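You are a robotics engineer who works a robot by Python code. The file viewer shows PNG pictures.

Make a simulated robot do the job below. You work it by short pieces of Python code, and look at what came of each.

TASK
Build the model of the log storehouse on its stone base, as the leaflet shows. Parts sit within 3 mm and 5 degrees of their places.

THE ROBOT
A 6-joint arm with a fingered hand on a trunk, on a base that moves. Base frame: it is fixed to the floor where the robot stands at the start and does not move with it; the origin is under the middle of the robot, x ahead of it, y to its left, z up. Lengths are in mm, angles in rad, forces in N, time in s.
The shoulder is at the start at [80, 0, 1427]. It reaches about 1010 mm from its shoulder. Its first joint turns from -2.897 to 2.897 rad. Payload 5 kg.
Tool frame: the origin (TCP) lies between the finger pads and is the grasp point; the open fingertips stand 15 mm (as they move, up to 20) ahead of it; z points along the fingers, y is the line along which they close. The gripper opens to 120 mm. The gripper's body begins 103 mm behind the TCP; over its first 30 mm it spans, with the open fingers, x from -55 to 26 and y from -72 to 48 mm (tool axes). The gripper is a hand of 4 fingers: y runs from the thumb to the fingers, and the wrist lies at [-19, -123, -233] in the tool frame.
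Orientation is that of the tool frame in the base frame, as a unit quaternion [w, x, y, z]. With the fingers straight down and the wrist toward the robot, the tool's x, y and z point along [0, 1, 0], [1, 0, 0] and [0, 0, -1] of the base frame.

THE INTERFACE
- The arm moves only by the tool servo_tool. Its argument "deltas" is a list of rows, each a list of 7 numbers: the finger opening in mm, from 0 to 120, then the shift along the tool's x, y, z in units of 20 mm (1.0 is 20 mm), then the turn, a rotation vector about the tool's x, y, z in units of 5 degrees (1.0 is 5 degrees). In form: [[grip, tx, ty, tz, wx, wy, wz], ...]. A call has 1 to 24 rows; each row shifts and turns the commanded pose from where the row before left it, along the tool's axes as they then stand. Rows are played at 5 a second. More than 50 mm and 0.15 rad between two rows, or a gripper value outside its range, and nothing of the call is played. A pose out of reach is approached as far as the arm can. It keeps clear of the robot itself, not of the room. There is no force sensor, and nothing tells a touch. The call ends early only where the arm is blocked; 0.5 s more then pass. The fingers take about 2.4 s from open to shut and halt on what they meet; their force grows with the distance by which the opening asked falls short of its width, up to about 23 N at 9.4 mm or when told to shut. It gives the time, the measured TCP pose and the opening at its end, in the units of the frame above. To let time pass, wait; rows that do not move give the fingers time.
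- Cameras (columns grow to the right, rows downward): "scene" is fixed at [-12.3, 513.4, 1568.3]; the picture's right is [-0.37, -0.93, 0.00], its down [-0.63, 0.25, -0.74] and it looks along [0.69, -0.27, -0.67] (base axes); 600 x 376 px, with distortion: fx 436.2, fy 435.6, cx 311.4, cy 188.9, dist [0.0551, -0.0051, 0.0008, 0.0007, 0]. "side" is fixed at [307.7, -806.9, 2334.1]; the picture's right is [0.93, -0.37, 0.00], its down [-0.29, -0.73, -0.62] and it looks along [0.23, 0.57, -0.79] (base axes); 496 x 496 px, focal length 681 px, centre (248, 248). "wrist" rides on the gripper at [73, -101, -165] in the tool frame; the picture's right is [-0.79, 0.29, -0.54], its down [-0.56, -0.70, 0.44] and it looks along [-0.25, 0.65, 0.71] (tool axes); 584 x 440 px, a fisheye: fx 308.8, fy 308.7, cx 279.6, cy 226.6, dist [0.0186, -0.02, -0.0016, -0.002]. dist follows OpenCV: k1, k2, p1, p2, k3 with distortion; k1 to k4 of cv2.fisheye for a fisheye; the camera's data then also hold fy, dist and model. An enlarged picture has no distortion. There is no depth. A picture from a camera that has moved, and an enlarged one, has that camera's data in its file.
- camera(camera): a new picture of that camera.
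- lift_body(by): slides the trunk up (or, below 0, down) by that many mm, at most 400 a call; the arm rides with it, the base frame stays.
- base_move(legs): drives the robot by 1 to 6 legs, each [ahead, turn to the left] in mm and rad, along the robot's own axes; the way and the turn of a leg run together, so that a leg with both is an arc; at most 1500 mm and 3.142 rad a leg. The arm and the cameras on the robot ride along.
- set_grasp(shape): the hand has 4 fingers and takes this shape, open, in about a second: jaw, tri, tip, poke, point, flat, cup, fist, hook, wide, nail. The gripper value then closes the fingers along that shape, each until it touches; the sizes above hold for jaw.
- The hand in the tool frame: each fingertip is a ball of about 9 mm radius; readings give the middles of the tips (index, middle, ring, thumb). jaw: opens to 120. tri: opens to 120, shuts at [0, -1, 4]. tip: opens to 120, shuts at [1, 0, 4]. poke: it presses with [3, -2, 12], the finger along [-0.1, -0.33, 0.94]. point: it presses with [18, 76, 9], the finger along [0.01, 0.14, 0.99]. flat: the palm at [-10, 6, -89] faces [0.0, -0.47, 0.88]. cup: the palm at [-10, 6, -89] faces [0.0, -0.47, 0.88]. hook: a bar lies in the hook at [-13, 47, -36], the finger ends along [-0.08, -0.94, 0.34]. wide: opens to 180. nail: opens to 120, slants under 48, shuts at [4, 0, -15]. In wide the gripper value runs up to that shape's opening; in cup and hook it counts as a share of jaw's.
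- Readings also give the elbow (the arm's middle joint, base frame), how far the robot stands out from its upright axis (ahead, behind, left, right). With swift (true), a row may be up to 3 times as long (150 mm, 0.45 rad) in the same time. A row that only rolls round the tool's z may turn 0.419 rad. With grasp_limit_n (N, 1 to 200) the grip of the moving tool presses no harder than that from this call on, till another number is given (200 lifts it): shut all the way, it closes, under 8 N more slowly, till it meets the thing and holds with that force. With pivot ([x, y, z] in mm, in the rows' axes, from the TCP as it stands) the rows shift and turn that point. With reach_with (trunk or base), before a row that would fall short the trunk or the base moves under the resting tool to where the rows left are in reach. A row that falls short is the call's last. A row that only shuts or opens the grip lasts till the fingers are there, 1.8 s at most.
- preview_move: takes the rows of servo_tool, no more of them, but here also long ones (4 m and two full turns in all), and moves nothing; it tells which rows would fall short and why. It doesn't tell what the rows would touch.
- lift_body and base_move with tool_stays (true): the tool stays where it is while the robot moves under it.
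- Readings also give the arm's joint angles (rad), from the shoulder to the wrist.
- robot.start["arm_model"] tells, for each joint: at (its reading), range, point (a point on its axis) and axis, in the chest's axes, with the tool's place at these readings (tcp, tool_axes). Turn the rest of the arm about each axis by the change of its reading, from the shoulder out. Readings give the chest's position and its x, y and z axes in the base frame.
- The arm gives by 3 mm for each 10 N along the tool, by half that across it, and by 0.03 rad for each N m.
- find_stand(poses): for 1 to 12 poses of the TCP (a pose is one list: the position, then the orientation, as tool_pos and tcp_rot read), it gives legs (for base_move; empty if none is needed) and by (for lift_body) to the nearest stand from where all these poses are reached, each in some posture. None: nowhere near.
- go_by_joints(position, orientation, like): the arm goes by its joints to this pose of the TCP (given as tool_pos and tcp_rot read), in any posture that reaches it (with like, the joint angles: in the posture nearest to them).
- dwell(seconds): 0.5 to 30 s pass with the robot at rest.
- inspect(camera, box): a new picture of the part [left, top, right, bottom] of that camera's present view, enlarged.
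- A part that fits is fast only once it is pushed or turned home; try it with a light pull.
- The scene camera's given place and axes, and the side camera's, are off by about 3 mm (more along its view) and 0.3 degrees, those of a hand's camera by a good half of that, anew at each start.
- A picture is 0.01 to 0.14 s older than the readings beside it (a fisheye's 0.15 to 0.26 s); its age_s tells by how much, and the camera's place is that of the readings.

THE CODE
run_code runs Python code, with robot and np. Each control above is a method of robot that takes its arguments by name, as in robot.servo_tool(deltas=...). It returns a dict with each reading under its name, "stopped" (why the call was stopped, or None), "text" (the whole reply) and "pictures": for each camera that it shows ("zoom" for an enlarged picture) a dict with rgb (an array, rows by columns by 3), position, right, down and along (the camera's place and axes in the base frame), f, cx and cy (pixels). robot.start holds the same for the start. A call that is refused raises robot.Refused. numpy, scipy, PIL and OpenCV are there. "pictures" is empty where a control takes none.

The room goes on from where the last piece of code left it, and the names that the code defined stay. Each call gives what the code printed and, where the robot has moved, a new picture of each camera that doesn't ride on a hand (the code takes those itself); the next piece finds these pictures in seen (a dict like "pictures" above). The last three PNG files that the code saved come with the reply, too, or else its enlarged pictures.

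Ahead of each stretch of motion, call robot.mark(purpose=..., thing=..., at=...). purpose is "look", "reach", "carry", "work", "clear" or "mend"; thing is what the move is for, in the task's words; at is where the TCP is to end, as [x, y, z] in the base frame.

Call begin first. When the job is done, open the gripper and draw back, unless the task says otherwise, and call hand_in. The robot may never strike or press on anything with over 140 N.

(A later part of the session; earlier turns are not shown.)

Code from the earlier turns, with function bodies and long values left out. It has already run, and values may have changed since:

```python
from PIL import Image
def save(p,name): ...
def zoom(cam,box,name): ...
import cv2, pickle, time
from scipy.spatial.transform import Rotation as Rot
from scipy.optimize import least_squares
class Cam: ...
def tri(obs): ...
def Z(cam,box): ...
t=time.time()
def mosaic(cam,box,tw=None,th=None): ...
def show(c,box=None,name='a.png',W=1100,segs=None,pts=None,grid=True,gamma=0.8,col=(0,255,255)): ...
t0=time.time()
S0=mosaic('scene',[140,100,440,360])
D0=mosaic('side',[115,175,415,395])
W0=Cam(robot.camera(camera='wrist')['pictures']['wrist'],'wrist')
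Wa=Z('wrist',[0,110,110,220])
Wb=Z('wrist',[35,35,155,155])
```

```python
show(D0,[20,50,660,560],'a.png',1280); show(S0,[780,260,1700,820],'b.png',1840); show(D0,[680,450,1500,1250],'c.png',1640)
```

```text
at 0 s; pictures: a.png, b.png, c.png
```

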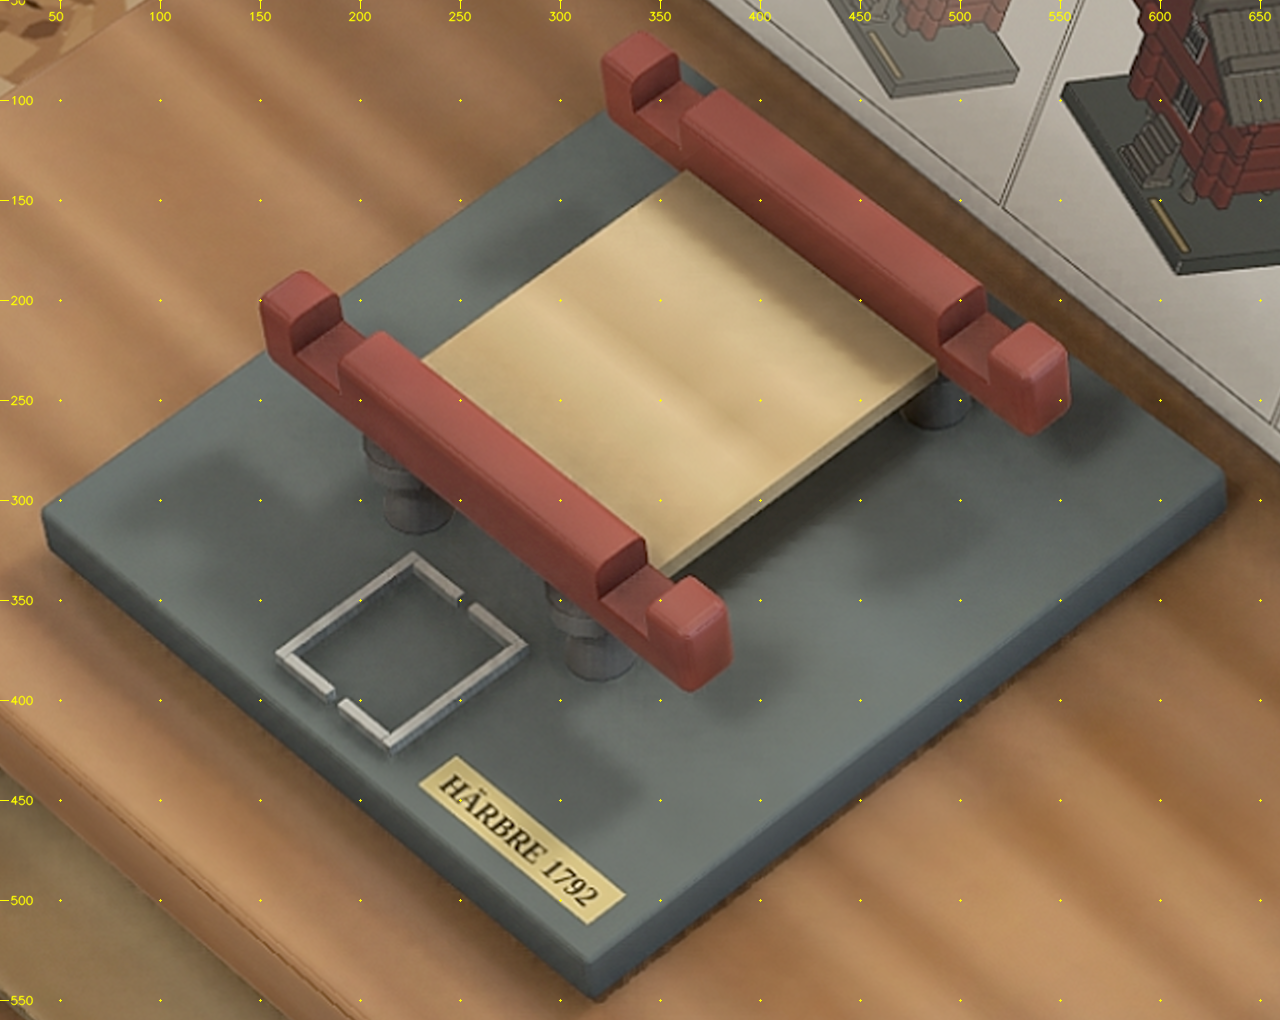

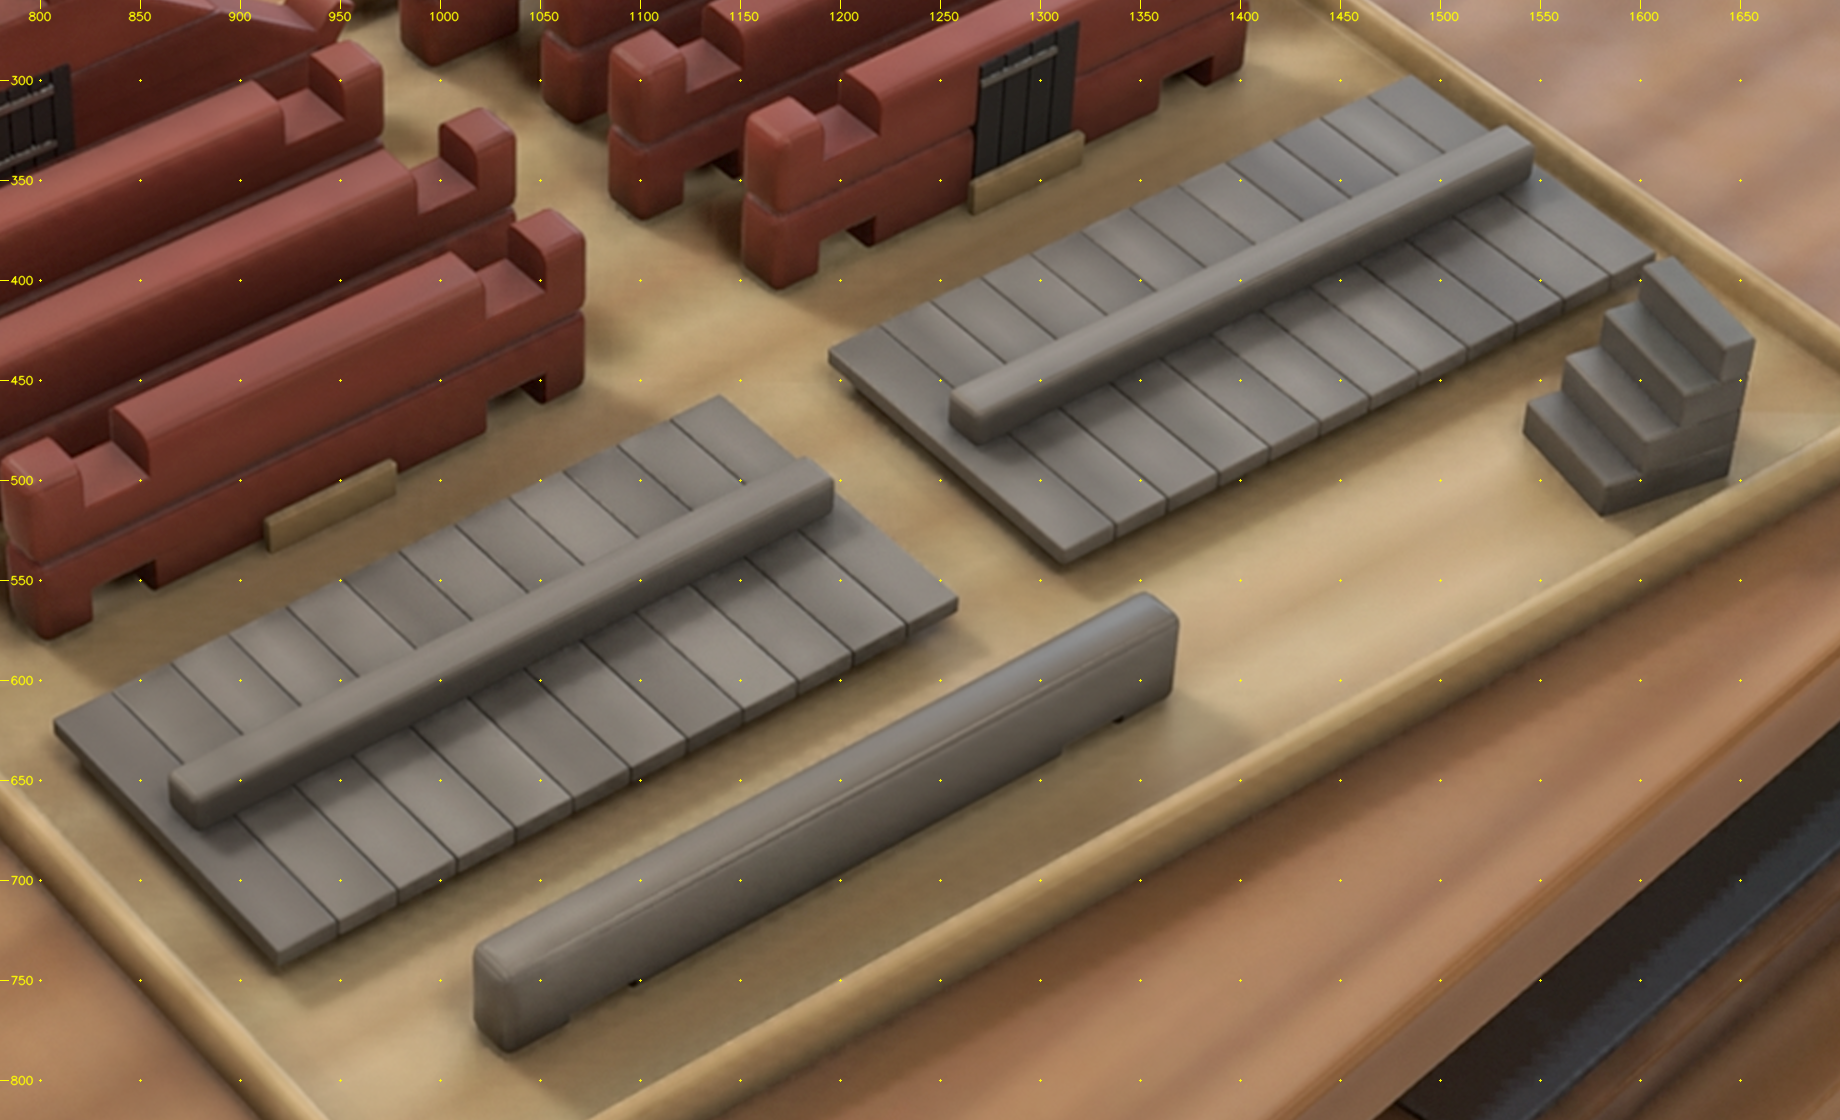

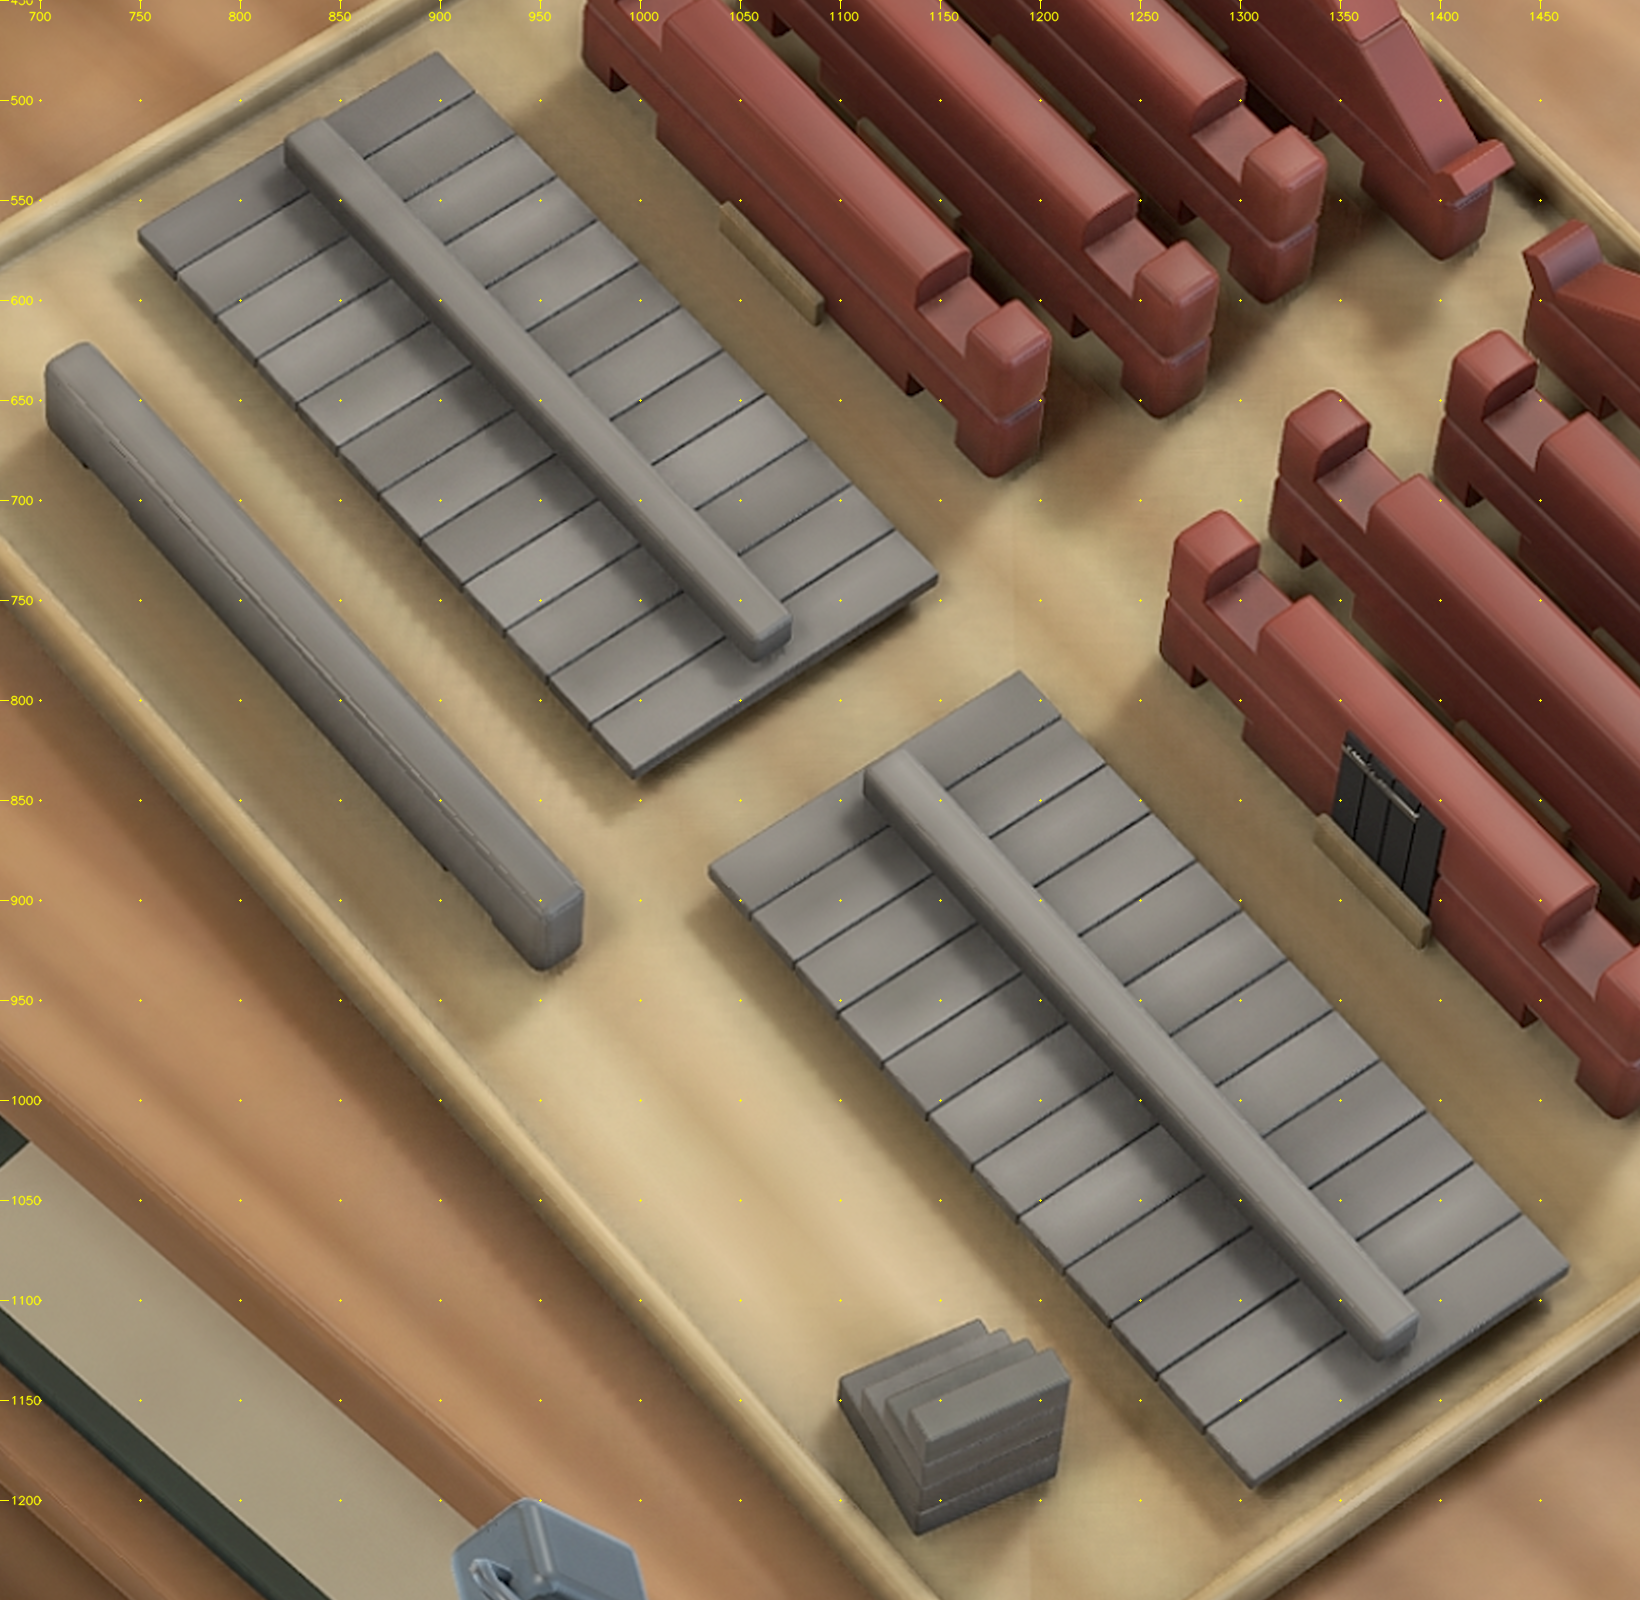

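```python
np.set_printoptions(precision=2,suppress=True,linewidth=160)
def px(o,s,*p): return np.array(o)+np.array(p)/s
s1=lambda *p:px([30,800],1400/840,*p); d1=lambda *p:px([20,50],2,*p)
s2=lambda *p:px([780,260],2,*p); d2=lambda *p:px([680,450],2,*p); wa=lambda *p:px([0,0],1100/584,*p)
OBS={
'labBL':[(S0,s1(1057,707)),(D0,d1(456,756))],'labBR':[(S0,s1(1269,538)),(D0,d1(625,894))],
'labFR':[(S0,s1(1305,570)),(D0,d1(588,924))],'labFL':[(S0,s1(1092,741)),(D0,d1(418,784))],
'flBL':[(S0,s1(327,430)),(D0,d1(686,170))],'flBR':[(S0,s1(669,197)),(D0,d1(937,364))],
'frBL':[(S0,s1(757,757)),(D0,d1(413,551))],'frBR':[(S0,s1(914,637)),(D0,d1(528,644))],
'frFR':[(S0,s1(1046,763)),(D0,d1(390,745))],'frFL':[(S0,s1(891,889)),(D0,d1(276,654))],
'p1BL':[(S0,s2(54,720)),(D0,d2(437,51))],'p1BR':[(S0,s2(720,394)),(D0,d2(938,575)),(Wa,wa(158,106))],
'p1FR':[(S0,s2(958,598)),(D0,d2(635,770))],'p1FL':[(S0,s2(279,954)),(D0,d2(138,233))],
'p2BL':[(S0,s2(828,348)),(D0,d2(1020,670)),(Wa,wa(307,181))],'p2BR':[(S0,s2(1408,75)),(D0,d2(1568,1268)),(Wa,wa(1054,527))],
'p2FR':[(S0,s2(1655,251)),(D0,d2(1252,1480)),(Wa,wa(919,716))],'p2FL':[(S0,s2(1064,551)),(D0,d2(708,868)),(Wa,wa(26,363))],
'stA':[(S0,s2(1641,268)),(D0,d2(1053,1347)),(Wa,wa(700,657))],'stB':[(S0,s2(1672,256)),(D0,d2(1070,1378)),(Wa,wa(733,675))],
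'stC':[(S0,s2(1753,336)),(D0,d2(925,1440)),(Wa,wa(622,759))],'stD':[(S0,s2(1723,348)),(D0,d2(909,1410)),(Wa,wa(585,740))],
}
for k,o in OBS.items():
    X,e=tri(o); print(k,X,e)
```

```text
labBL [518.94 443.91 771.68] [2.77 2.77]
labBR [543.38 389.75 771.23] [2.86 2.86]
labFR [532.78 384.94 770.9 ] [2.73 2.73]
labFL [508.19 439.29 771.72] [2.62 2.62]
flBL [621.52 573.05 803.07] [3.48 3.48]
flBR [658.57 491.77 801.59] [3.05 3.05]
frBL [527.56 505.1  775.62] [2.83 2.83]
frBR [544.66 467.72 774.68] [2.86 2.86]
frFR [504.77 450.02 775.18] [2.97 2.97]
frFL [487.74 486.79 775.56] [2.79 2.79]
p1BL [794.77 303.65 767.17] [4.01 4.01]
p1BR [841.92 125.08 766.83] [3.79 3.46 0.65]
p1FR [758.37 102.92 766.02] [3.48 3.48]
p1FL [710.42 281.28 766.87] [3.32 3.32]
p2BL [847.96  94.85 766.63] [3.76 3.73 0.55]
p2BR [892.57 -84.88 765.01] [3.23 2.82 0.62]
p2FR [ 808.11 -105.8   765.87] [3.26 2.85 0.44]
p2FL [763.18  74.04 766.37] [3.25 2.98 0.44]
stA [773.46 -76.27 795.96] [3.44 3.2  0.25]
stB [773.5  -84.51 796.87] [3.26 3.06 0.2 ]
stC [740.2  -86.39 797.32] [2.39 2.59 0.26]
stD [739.98 -78.34 796.63] [2.62 2.7  0.16]
at 0 s; pictures: none, as the robot has not moved
```

```python
import copy
CORR={'scene':np.zeros(6),'side':np.zeros(6),'wrist':np.zeros(6)}
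def raw(c):
    if not hasattr(c,'C0'): c.C0=c.C.copy(); c.R0=c.R.copy()
def apply(c,corr=None):
    raw(c); k=(CORR if corr is None else corr)[c.name]
    c.C=c.C0+c.R0.T@k[:3]; c.R=Rot.from_rotvec(np.radians(k[3:])).as_matrix()@c.R0
    return c
PRI={'scene':np.array([3,3,5,.3,.3,.3]),'side':np.array([3,3,5,.3,.3,.3]),'wrist':np.array([1.7,1.7,2.5,.17,.17,.17])}
LEVEL=[['labBL','labBR','labFR','labFL'],['flBL','flBR'],['frBL','frBR','frFR','frFL'],['p1BL','p1BR','p1FR','p1FL','p2BL','p2BR','p2FR','p2FL'],['stA','stB','stC','stD']]
def BA(OBS,LEVEL,KNOWN={},verbose=True):
    keys=list(OBS); cams=list({id(c):c for o in OBS.values() for c,_ in o}.values())
    for c in cams: apply(c)
    X0=np.array([tri(OBS[k])[0] if len(OBS[k])>1 else KNOWN[k][0] for k in keys])
    def res(v,det=False):
        corr={'scene':v[:6],'side':v[6:12],'wrist':v[12:18]}
        for c in cams: apply(c,corr)
        X=v[18:].reshape(-1,3); r=[corr[k]/PRI[k] for k in corr]; D={}
        for i,k in enumerate(keys):
            for c,uv in OBS[k]:
                d=np.linalg.norm(X[i]-c.C); e=(c.proj(X[i])[0]-uv)*d/c.f
                r.append(e/0.35); D.setdefault(k,[]).append(np.linalg.norm(e))
            if k in KNOWN: r.append((X[i]-KNOWN[k][0])/KNOWN[k][1])
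        for L in LEVEL:
            z=X[[keys.index(k) for k in L],2]; r.append((z-z.mean())/0.3)
        return D if det else np.concatenate(r)
    v0=np.r_[CORR['scene'],CORR['side'],CORR['wrist'],X0.ravel()]
    s=least_squares(res,v0,loss='soft_l1',f_scale=2)
    D=res(s.x,True)
    CORR['scene']=s.x[:6].copy();CORR['side']=s.x[6:12].copy();CORR['wrist']=s.x[12:18].copy()
    for c in cams: apply(c)
    X=dict(zip(keys,s.x[18:].reshape(-1,3)))
    cov=np.linalg.inv(s.jac.T@s.jac); sd=np.sqrt(np.diag(cov))[18:].reshape(-1,3)
    if verbose:
        print(CORR)
        for i,k in enumerate(keys): print(k,X[k],np.array(D[k]),'sd',sd[i])
    return X
PT=BA(OBS,LEVEL)
for c in (W0,Wb): apply(c)
show(S0,[580,200,1100,600],'a.png',1560); show(S0,[950,70,1450,420],'b.png',1500); show(D0,[940,260,1460,700],'c.png',1560)
```

```text
{'scene': array([ 1.03,  0.27, -4.53, -0.19,  0.11, -0.04]), 'side': array([ 1.13,  0.55,  2.1 ,  0.1 ,  0.05, -0.03]), 'wrist': array([-0.15, -0.29,  0.03,  0.1 , -0.18, -0.02])}
labBL [519.94 443.35 769.62] [0.05 0.05] sd [2.59 2.71 3.14]
labBR [544.32 388.89 769.61] [0.05 0.06] sd [2.55 2.57 3.12]
labFR [533.61 384.   769.52] [0.1  0.12] sd [2.54 2.55 3.12]
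labFL [509.17 438.71 769.62] [0.14 0.14] sd [2.58 2.69 3.13]
flBL [622.78 573.11 801.  ] [0.13 0.18] sd [2.81 3.15 3.17]
flBR [659.45 491.17 800.79] [0.36 0.51] sd [2.76 2.92 3.15]
frBL [528.69 504.93 773.16] [0.17 0.15] sd [2.67 2.9  3.19]
frBR [545.58 467.18 773.01] [0.12 0.17] sd [2.64 2.79 3.18]
frFR [505.72 449.48 773.08] [0.22 0.23] sd [2.59 2.72 3.17]
frFL [488.74 486.51 773.1 ] [0.05 0.06] sd [2.62 2.83 3.18]
p1BL [795.54 302.4  767.16] [0.33 0.41] sd [2.81 2.55 3.14]
p1BR [842.73 123.3  767.2 ] [0.14 0.06 0.14] sd [2.79 2.24 3.13]
p1FR [758.72 101.17 767.02] [0.32 0.26] sd [2.61 2.1  3.12]
p1FL [711.05 279.9  767.  ] [0.15 0.12] sd [2.63 2.41 3.12]
p2BL [848.55  92.96 767.13] [0.16 0.43 0.27] sd [2.79 2.19 3.13]
p2BR [892.34 -86.84 766.96] [0.46 0.56 0.24] sd [2.89 2.01 3.15]
p2FR [ 808.33 -107.75  767.25] [0.14 0.4  0.29] sd [2.66 1.91 3.13]
p2FL [763.9   72.1  767.05] [0.18 0.28 0.22] sd [2.59 2.07 3.09]
stA [773.43 -78.39 797.92] [0.6  0.27 0.09] sd [2.54 1.88 2.99]
stB [773.65 -86.47 798.27] [0.25 0.19 0.08] sd [2.54 1.88 2.99]
stC [740.49 -88.34 798.35] [0.65 0.43 0.18] sd [2.46 1.85 2.98]
stD [740.08 -80.32 798.15] [0.28 0.19 0.14] sd [2.46 1.85 2.98]
at 0 s; pictures: a.png, b.png, c.png
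```

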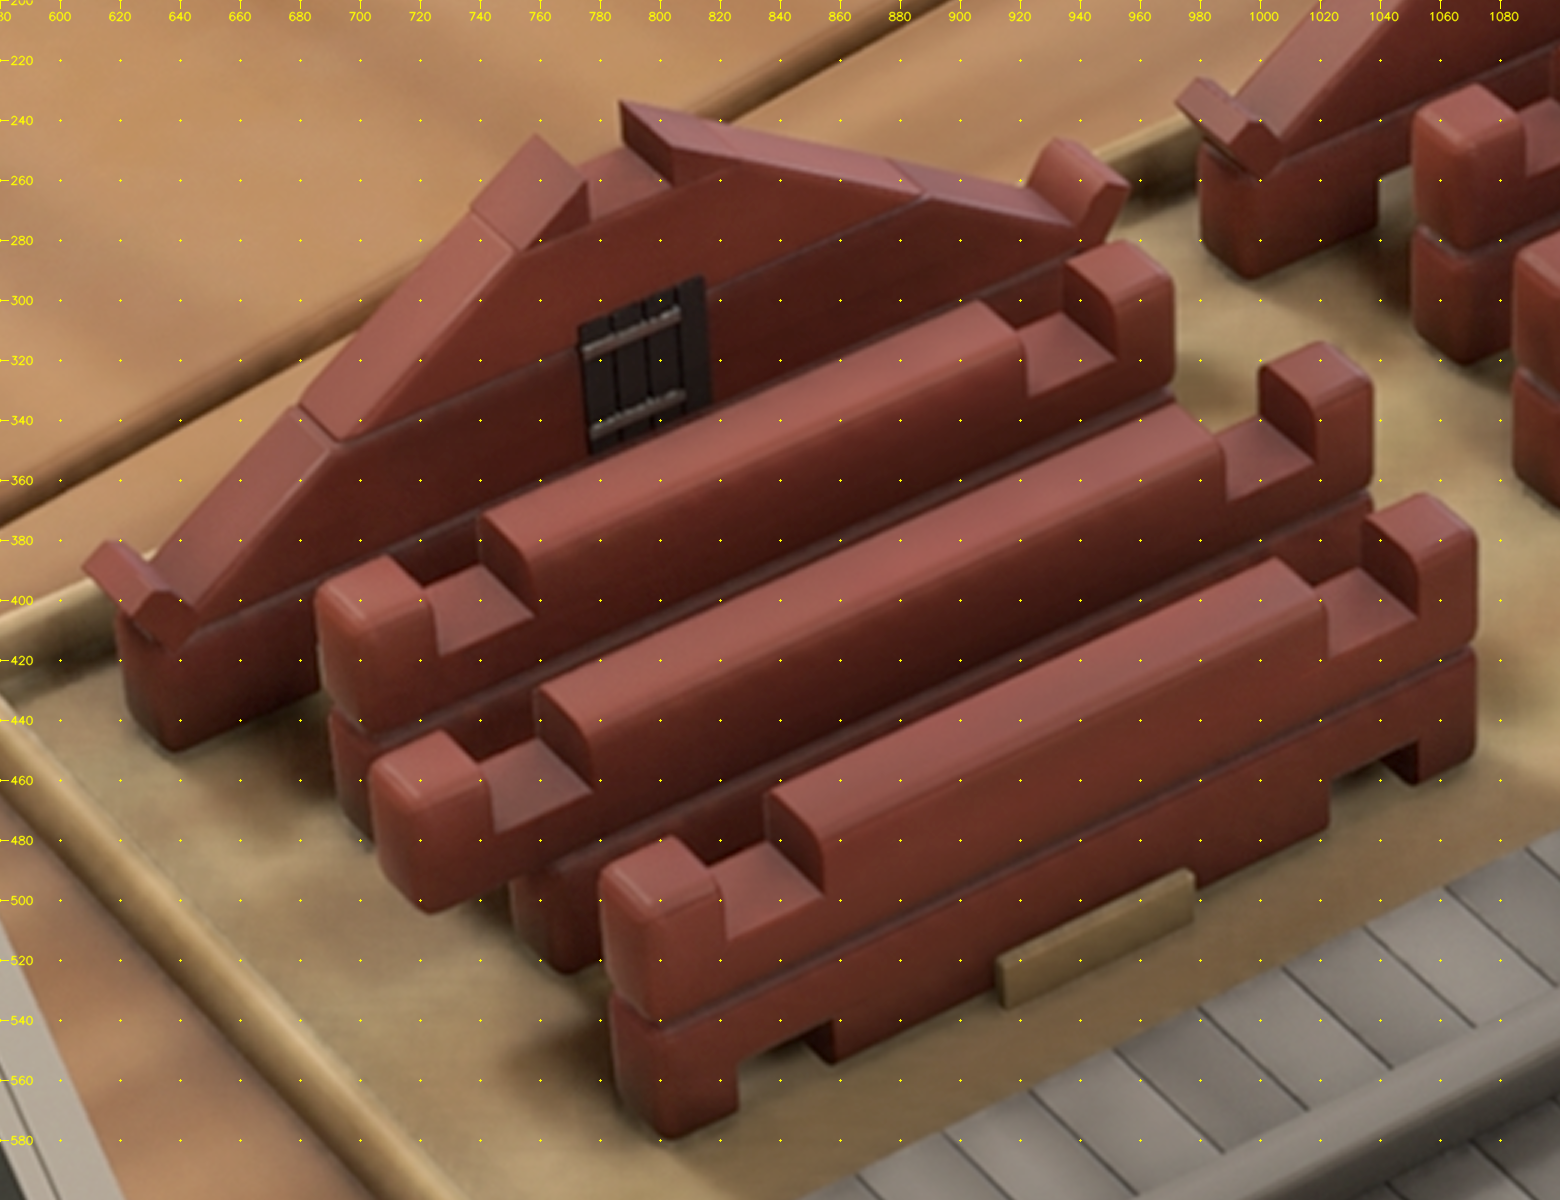

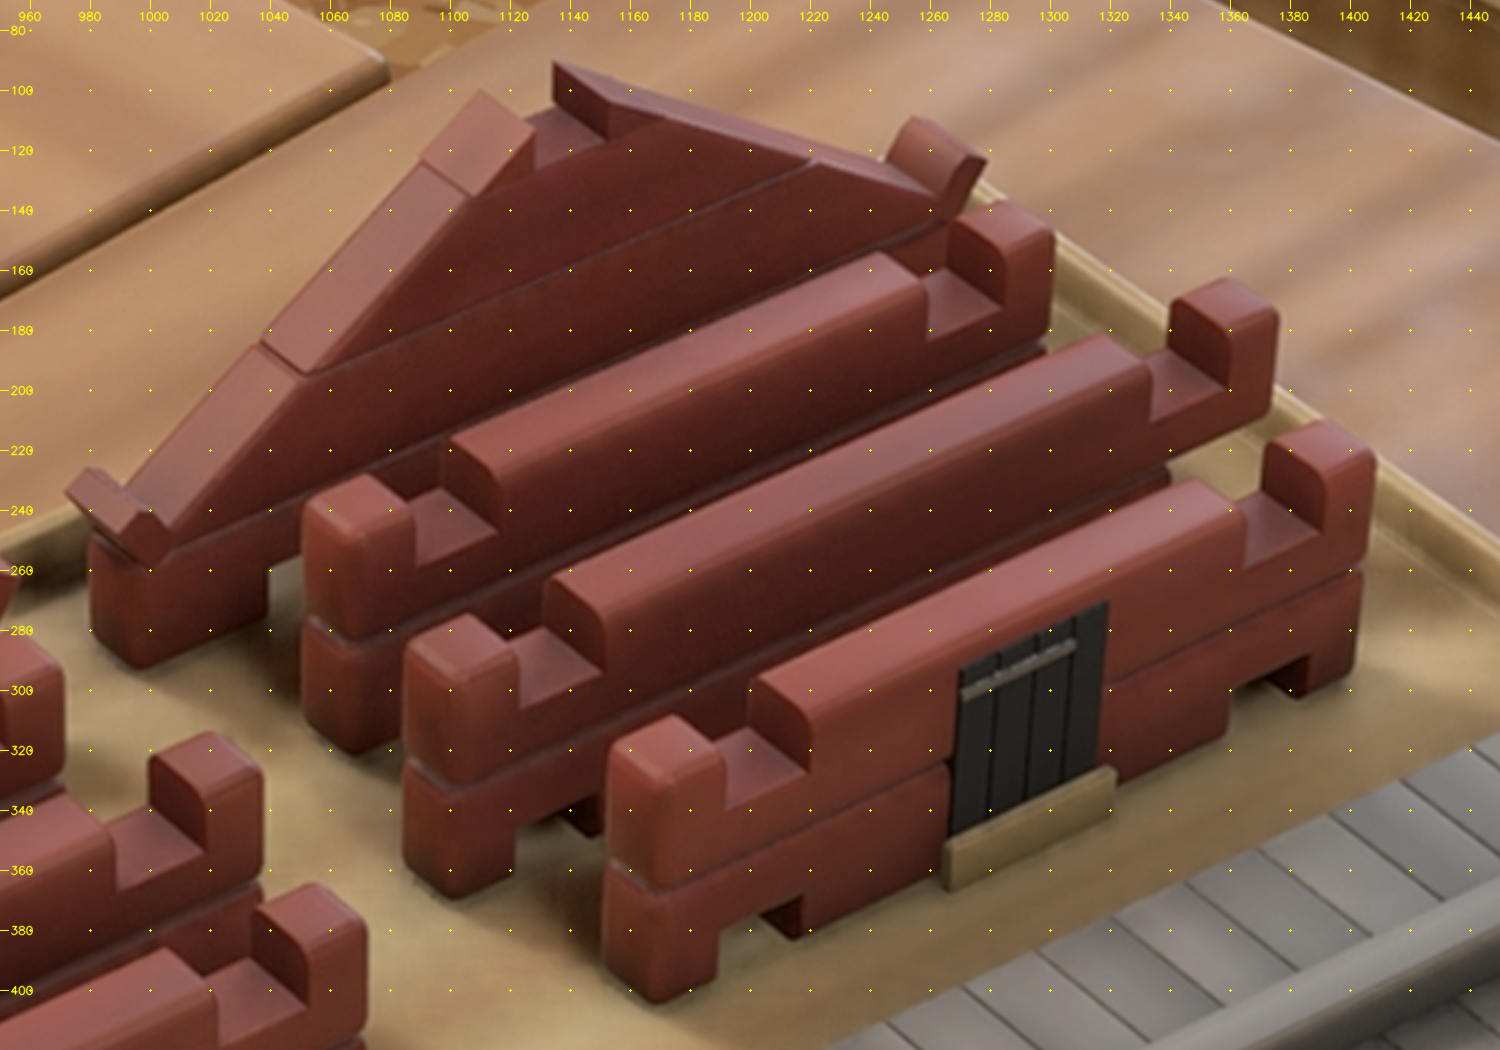

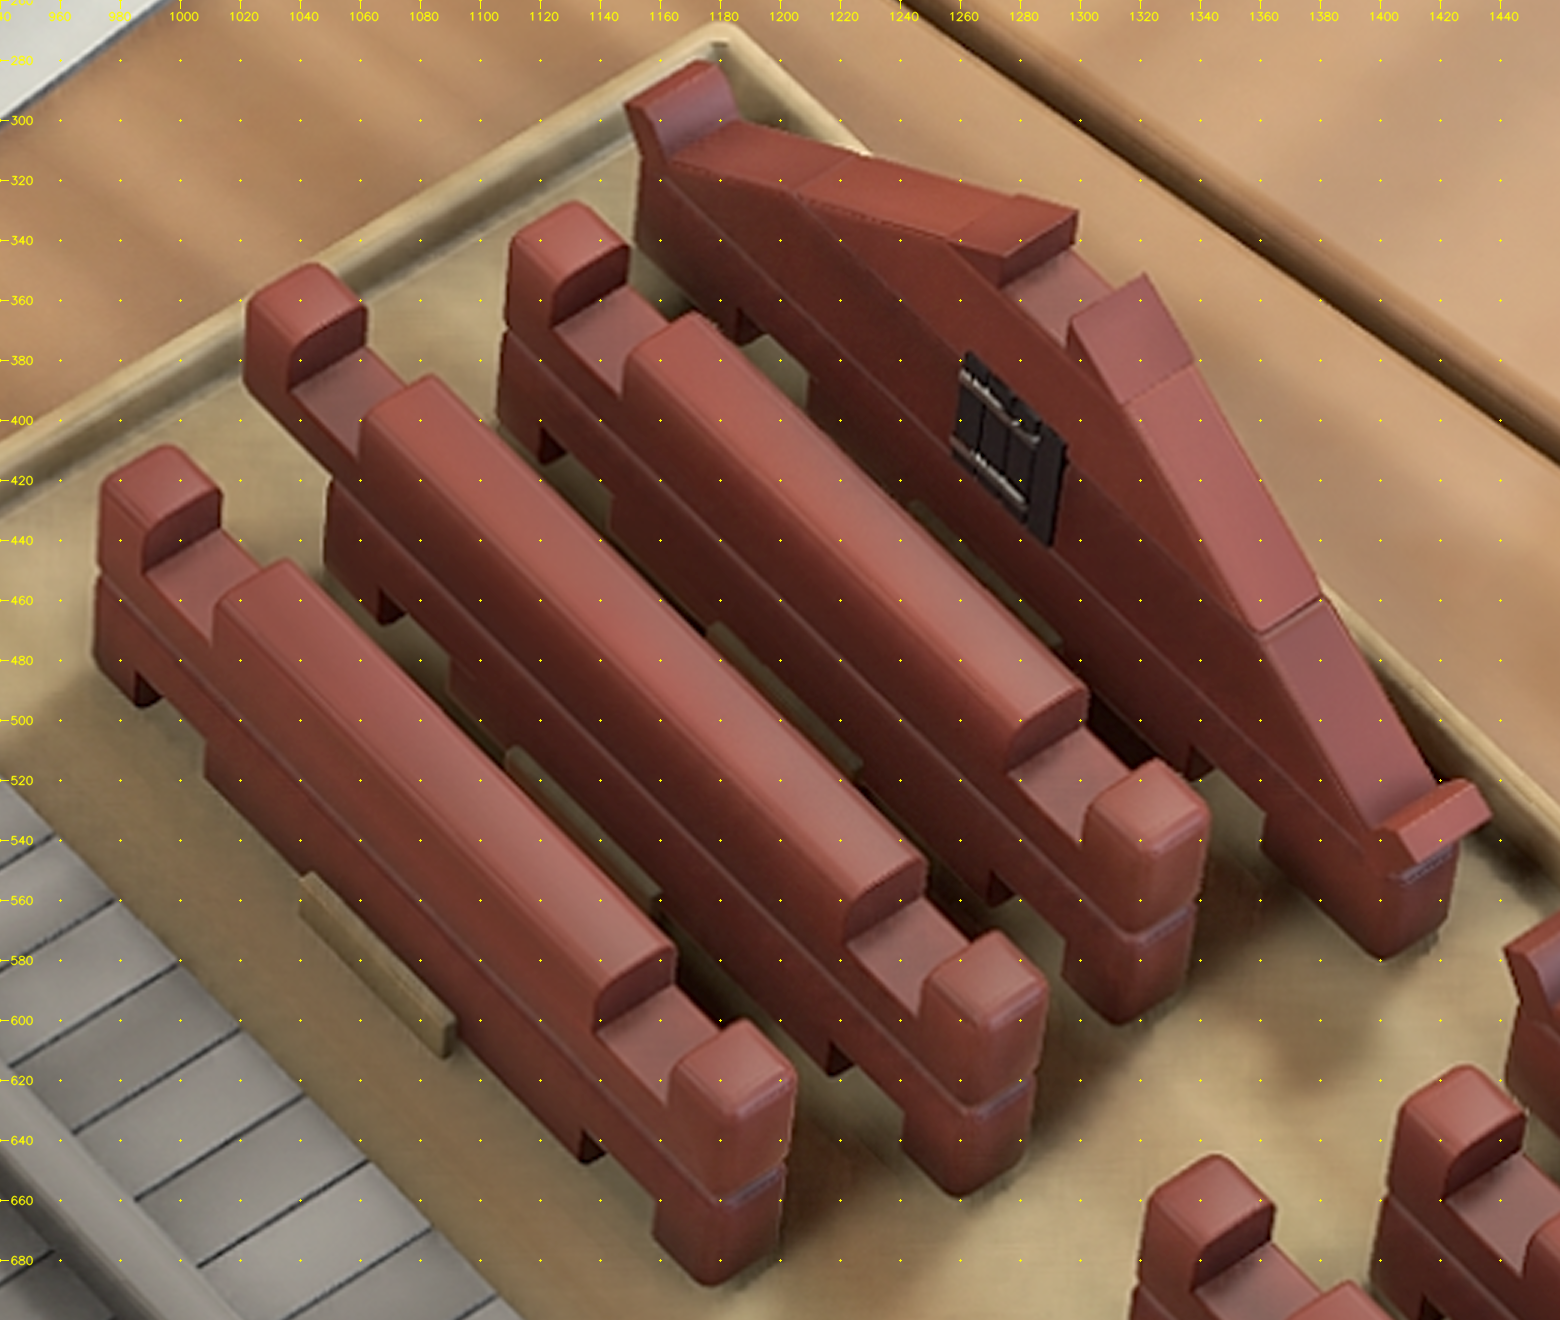

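```python
s3=lambda *p:px([580,200],3,*p); d3=lambda *p:px([940,260],3,*p); s4=lambda *p:px([950,70],3,*p)
O2={
'L1_lFL':[(S0,s3(726,941)),(D0,d3(146,568))],'L1_lFR':[(S0,s3(824,893)),(D0,d3(212,646))],
'L1_rFL':[(S0,s3(1328,657)),(D0,d3(594,1030))],'L1_rFR':[(S0,s3(1417,616)),(D0,d3(667,1107))],
'L2_lFL':[(S0,s3(496,834)),(D0,d3(291,389))],'L2_lFR':[(S0,s3(592,790)),(D0,d3(359,460))],
'L2_rFL':[(S0,s3(1226,502)),(D0,d3(846,940))],'L2_rFR':[(S0,s3(1315,462)),(D0,d3(920,1018))],
'L3_lFL':[(S0,s3(439,657)),(D0,d3(555,326))],'L3_lFR':[(S0,s3(534,616)),(D0,d3(622,398))],
'L3_rFL':[(S0,s3(1028,397)),(D0,d3(1007,772))],'L3_rFR':[(S0,s3(1116,359)),(D0,d3(1081,846))],
'GW_plF':[(S0,s3(587,182)),(D0,d3(1003,256))],'GW_plB':[(S0,s3(536,134)),(D0,d3(1078,209))],
'GW_prF':[(S0,s3(672,148)),(D0,d3(1069,319))],'GW_prB':[(S0,s3(620,100)),(D0,d3(1144,273))],
'GW_winTL':[(S0,s3(578,326)),(D0,d3(964,354))],'GW_winTR':[(S0,s3(704,277)),(D0,d3(1065,447))],
'GW_hookLF':[(S0,s3(135,616)),(D0,d3(625,103))],'GW_hookRF':[(S0,s3(1130,186)),(D0,d3(1415,864))],
'GW_inRF':[(S0,s3(1076,228)),(D0,d3(1368,824))],'GW_inLF':[(S0,s3(193,616)),(D0,d3(667,161))],
'SF_lFL':[(S0,s1(543,780)),(D0,d1(296,358))],'SF_lFR':[(S0,s1(615,724)),(D0,d1(338,394))],
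'SF_rFL':[(S0,s1(979,455)),(D0,d1(600,600))],'SF_rFR':[(S0,s1(1043,406)),(D0,d1(647,640))],
'SB_lFL':[(S0,s1(241,461)),(D0,d1(637,113))],'SB_lFR':[(S0,s1(313,414)),(D0,d1(681,149))],
'SB_rFL':[(S0,s1(669,177)),(D0,d1(942,348))],'SB_rFR':[(S0,s1(732,132)),(D0,d1(989,386))],
}
P2={}
for k,o in O2.items():
    X,e=tri(o); P2[k]=X; print(k,X,e)
def dd(a,b):
    v=P2[b]-P2[a]; print(a,b,np.linalg.norm(v).round(2),np.degrees(np.arctan2(v[1],v[0])).round(2))
for n in ['L1','L2','L3','SF','SB']:
    dd(n+'_lFL',n+'_lFR');dd(n+'_rFL',n+'_rFR');dd(n+'_lFL',n+'_rFL');dd(n+'_lFR',n+'_rFR')
for k in ['lFL','lFR','rFL','rFR']: dd('SF_'+k,'SB_'+k)
dd('GW_plF','GW_plB');dd('GW_prF','GW_prB');dd('GW_plF','GW_prF');dd('GW_hookLF','GW_hookRF');dd('GW_inLF','GW_inRF')
```

```text
L1_lFL [832.   282.25 793.19] [0.66 0.66]
L1_lFR [836.01 265.1  793.1 ] [0.07 0.07]
L1_rFL [859.58 175.73 793.53] [0.29 0.29]
L1_rFR [864.08 159.07 793.06] [0.13 0.13]
L2_lFL [867.51 306.72 793.08] [0.44 0.44]
L2_lFR [871.91 290.13 792.79] [0.19 0.19]
L2_rFL [901.91 176.69 793.15] [0.61 0.61]
L2_rFR [906.36 159.74 792.74] [0.36 0.36]
L3_lFL [911.15 302.77 792.85] [0.62 0.62]
L3_lFR [915.21 286.06 792.57] [0.3 0.3]
L3_rFL [938.66 196.52 793.06] [0.47 0.47]
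L3_rFR [943.15 179.82 792.69] [0.39 0.39]
GW_plF [964.46 259.28 834.88] [0.53 0.53]
GW_plB [979.09 263.1  835.29] [0.56 0.56]
GW_prF [968.32 244.16 834.83] [0.61 0.61]
GW_prB [983.   247.95 835.15] [0.47 0.47]
GW_winTL [962.16 262.89 808.77] [0.06 0.06]
GW_winTR [968.44 240.27 808.19] [0.39 0.39]
GW_hookLF [942.1  342.97 789.48] [0.56 0.56]
GW_hookRF [990.47 159.91 789.24] [0.24 0.24]
GW_inRF [988.11 170.94 785.89] [0.96 0.96]
GW_inLF [945.4  333.36 784.11] [0.6 0.6]
SF_lFL [515.85 545.69 806.77] [0.48 0.48]
SF_lFR [521.89 529.68 808.43] [0.74 0.74]
SF_rFL [560.16 445.31 807.51] [0.15 0.15]
SF_rFR [566.73 429.29 808.16] [0.4 0.4]
SB_lFL [616.33 590.64 807.  ] [0.1 0.1]
SB_lFR [622.52 574.56 807.65] [0.13 0.13]
SB_rFL [660.77 490.4  806.12] [0.01 0.01]
SB_rFR [667.29 474.25 807.09] [0.34 0.34]
L1_lFL L1_lFR 17.62 -76.82
L1_rFL L1_rFR 17.27 -74.88
L1_lFL L1_rFL 110.03 -75.48
L1_lFR L1_rFR 109.68 -75.17
L2_lFL L2_lFR 17.17 -75.15
L2_rFL L2_rFR 17.53 -75.29
L2_lFL L2_rFL 134.51 -75.18
L2_lFR L2_rFR 134.86 -75.2
L3_lFL L3_lFR 17.2 -76.37
L3_rFL L3_rFR 17.3 -74.93
L3_lFL L3_rFL 109.76 -75.49
L3_lFR L3_rFR 109.85 -75.26
SF_lFL SF_lFR 17.19 -69.32
SF_rFL SF_rFR 17.32 -67.67
SF_lFL SF_rFL 109.73 -66.18
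SF_lFR SF_rFR 109.94 -65.93
SB_lFL SB_lFR 17.24 -68.96
SB_rFL SB_rFR 17.44 -68.02
SB_lFL SB_rFL 109.65 -66.09
SB_lFR SB_rFR 109.85 -65.95
SF_lFL SB_lFL 110.08 24.1
SF_lFR SB_lFR 110.18 24.04
SF_rFL SB_rFL 110.26 24.14
SF_rFR SB_rFR 110.15 24.09
GW_plF GW_plB 15.13 14.61
GW_prF GW_prB 15.17 14.5
GW_plF GW_prF 15.61 -75.68
GW_hookLF GW_hookRF 189.34 -75.2
GW_inLF GW_inRF 167.95 -75.27
at 0 s; pictures: none, as the robot has not moved
```

```python
def onplane(c,uv,P,n):
    d=c.ray(uv)[0]; n=np.array(n,float); t=(np.array(P)-c.C)@n/(d@n); return c.C+t*d
def frame(o,ang):
    a=np.radians(ang); T=np.eye(4); T[:3,:3]=Rot.from_euler('z',a).as_matrix(); T[:3,3]=o; return T
def tf(T,X): return np.asarray(X,float)@T[:3,:3].T+T[:3,3]
inv=np.linalg.inv
# local part frame: x along the length (to the left in the tray), y thickness, z up
nT=np.array([np.cos(np.radians(14.75)),np.sin(np.radians(14.75)),0])
c1=np.mean([P2['L1_'+k] for k in ['lFL','lFR','rFL','rFR']],0); T1=frame(c1*[1,1,0],104.75)
for nm,p in dict(botL=(833,1064),botR=(1416,785),notchLtop=(738,1074),notchRtop=(1418,741),notchRl=(1330,786),notchRlb=(1329,828),seam=(1000,878),cleatBL=(1005,1008),cleatTR=(1194,876),endL=(738,1110)).items():
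    print(nm,tf(inv(T1),onplane(S0,s3(*p),c1,nT)))
cg=(P2['GW_plF']+P2['GW_prF'])/2; TG=frame(cg*[1,1,0],104.75)
for nm,p in dict(pl=(587,182),notchfloorL=(590,222),notchfloorR=(674,185),seam2L=(518,253),seam1L=(337,442),inL=(193,616),hookLtop=(160,593),hookLout=(135,616),hookLbot=(177,650),bot=(178,752),hookRtop=(1108,178),hookRout=(1130,186),inR=(1076,228),seam1R=(922,194)).items():
    print(nm,tf(inv(TG),onplane(S0,s3(*p),cg,nT)))
for nm,p in dict(botR=(1384,960),nR=(1263,857),nRtop=(1266,815),nRl=(1184,774),nL=(735,342),nLtop=(738,305),nLr=(807,403),seam1R=(1262,634),seam2R=(1125,402),inR=(1368,824),inL=(667,161),hookRtop=(1392,829),hookRout=(1415,864)).items():
    print('side',nm,tf(inv(TG),onplane(D0,d3(*p),cg,nT)))
show(D0,[1240,540,1760,1020],'a.png',1560)
show(S0,[790,560,1100,800],'b.png',1240)
show(S0,[330,470,660,820],'c.png',1400)
```

```text
botL [ 46.37   0.   758.64]
botR [-63.63   0.   758.47]
notchLtop [ 63.05   0.   765.69]
notchRtop [-63.98   0.   767.38]
notchRl [-46.89  -0.   766.76]
notchRlb [-46.66   0.   758.22]
seam [ 14.92   0.   779.79]
cleatBL [ 15.02  -0.   753.26]
cleatTR [-20.78  -0.   761.66]
endL [ 63.51   0.   758.56]
pl [  7.45   0.   834.28]
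notchfloorL [  7.5    0.   826.55]
notchfloorR [ -8.17   0.   826.91]
seam2L [ 20.79   0.   826.38]
seam1L [ 55.79   0.   805.16]
inL [ 84.12   0.   783.78]
hookLtop [ 89.2    0.   790.88]
hookLout [ 93.93   0.   788.55]
hookLbot [ 87.6    0.   778.58]
bot [ 89.74   0.   758.68]
hookRtop [-90.81   0.   792.4 ]
hookRout [-95.17  -0.   788.87]
inR [-84.14  -0.   785.08]
seam1R [-54.33  -0.   805.03]
side botR [-92.28  -0.   761.92]
side nR [-64.53  -0.   758.77]
side nRtop [-63.71   0.   768.78]
side nRl [-45.64  -0.   760.22]
side nL [ 63.82  -0.   759.59]
side nLtop [ 64.03   0.   768.77]
side nLr [ 46.07   0.   761.59]
side seam1R [-56.89  -0.   807.59]
side seam2R [-21.91   0.   829.44]
side inR [-84.32   0.   788.41]
side inL [ 83.55   0.   786.04]
side hookRtop [-89.19   0.   792.33]
side hookRout [-94.91   0.   789.53]
at 0 s; pictures: a.png, b.png, c.png
```

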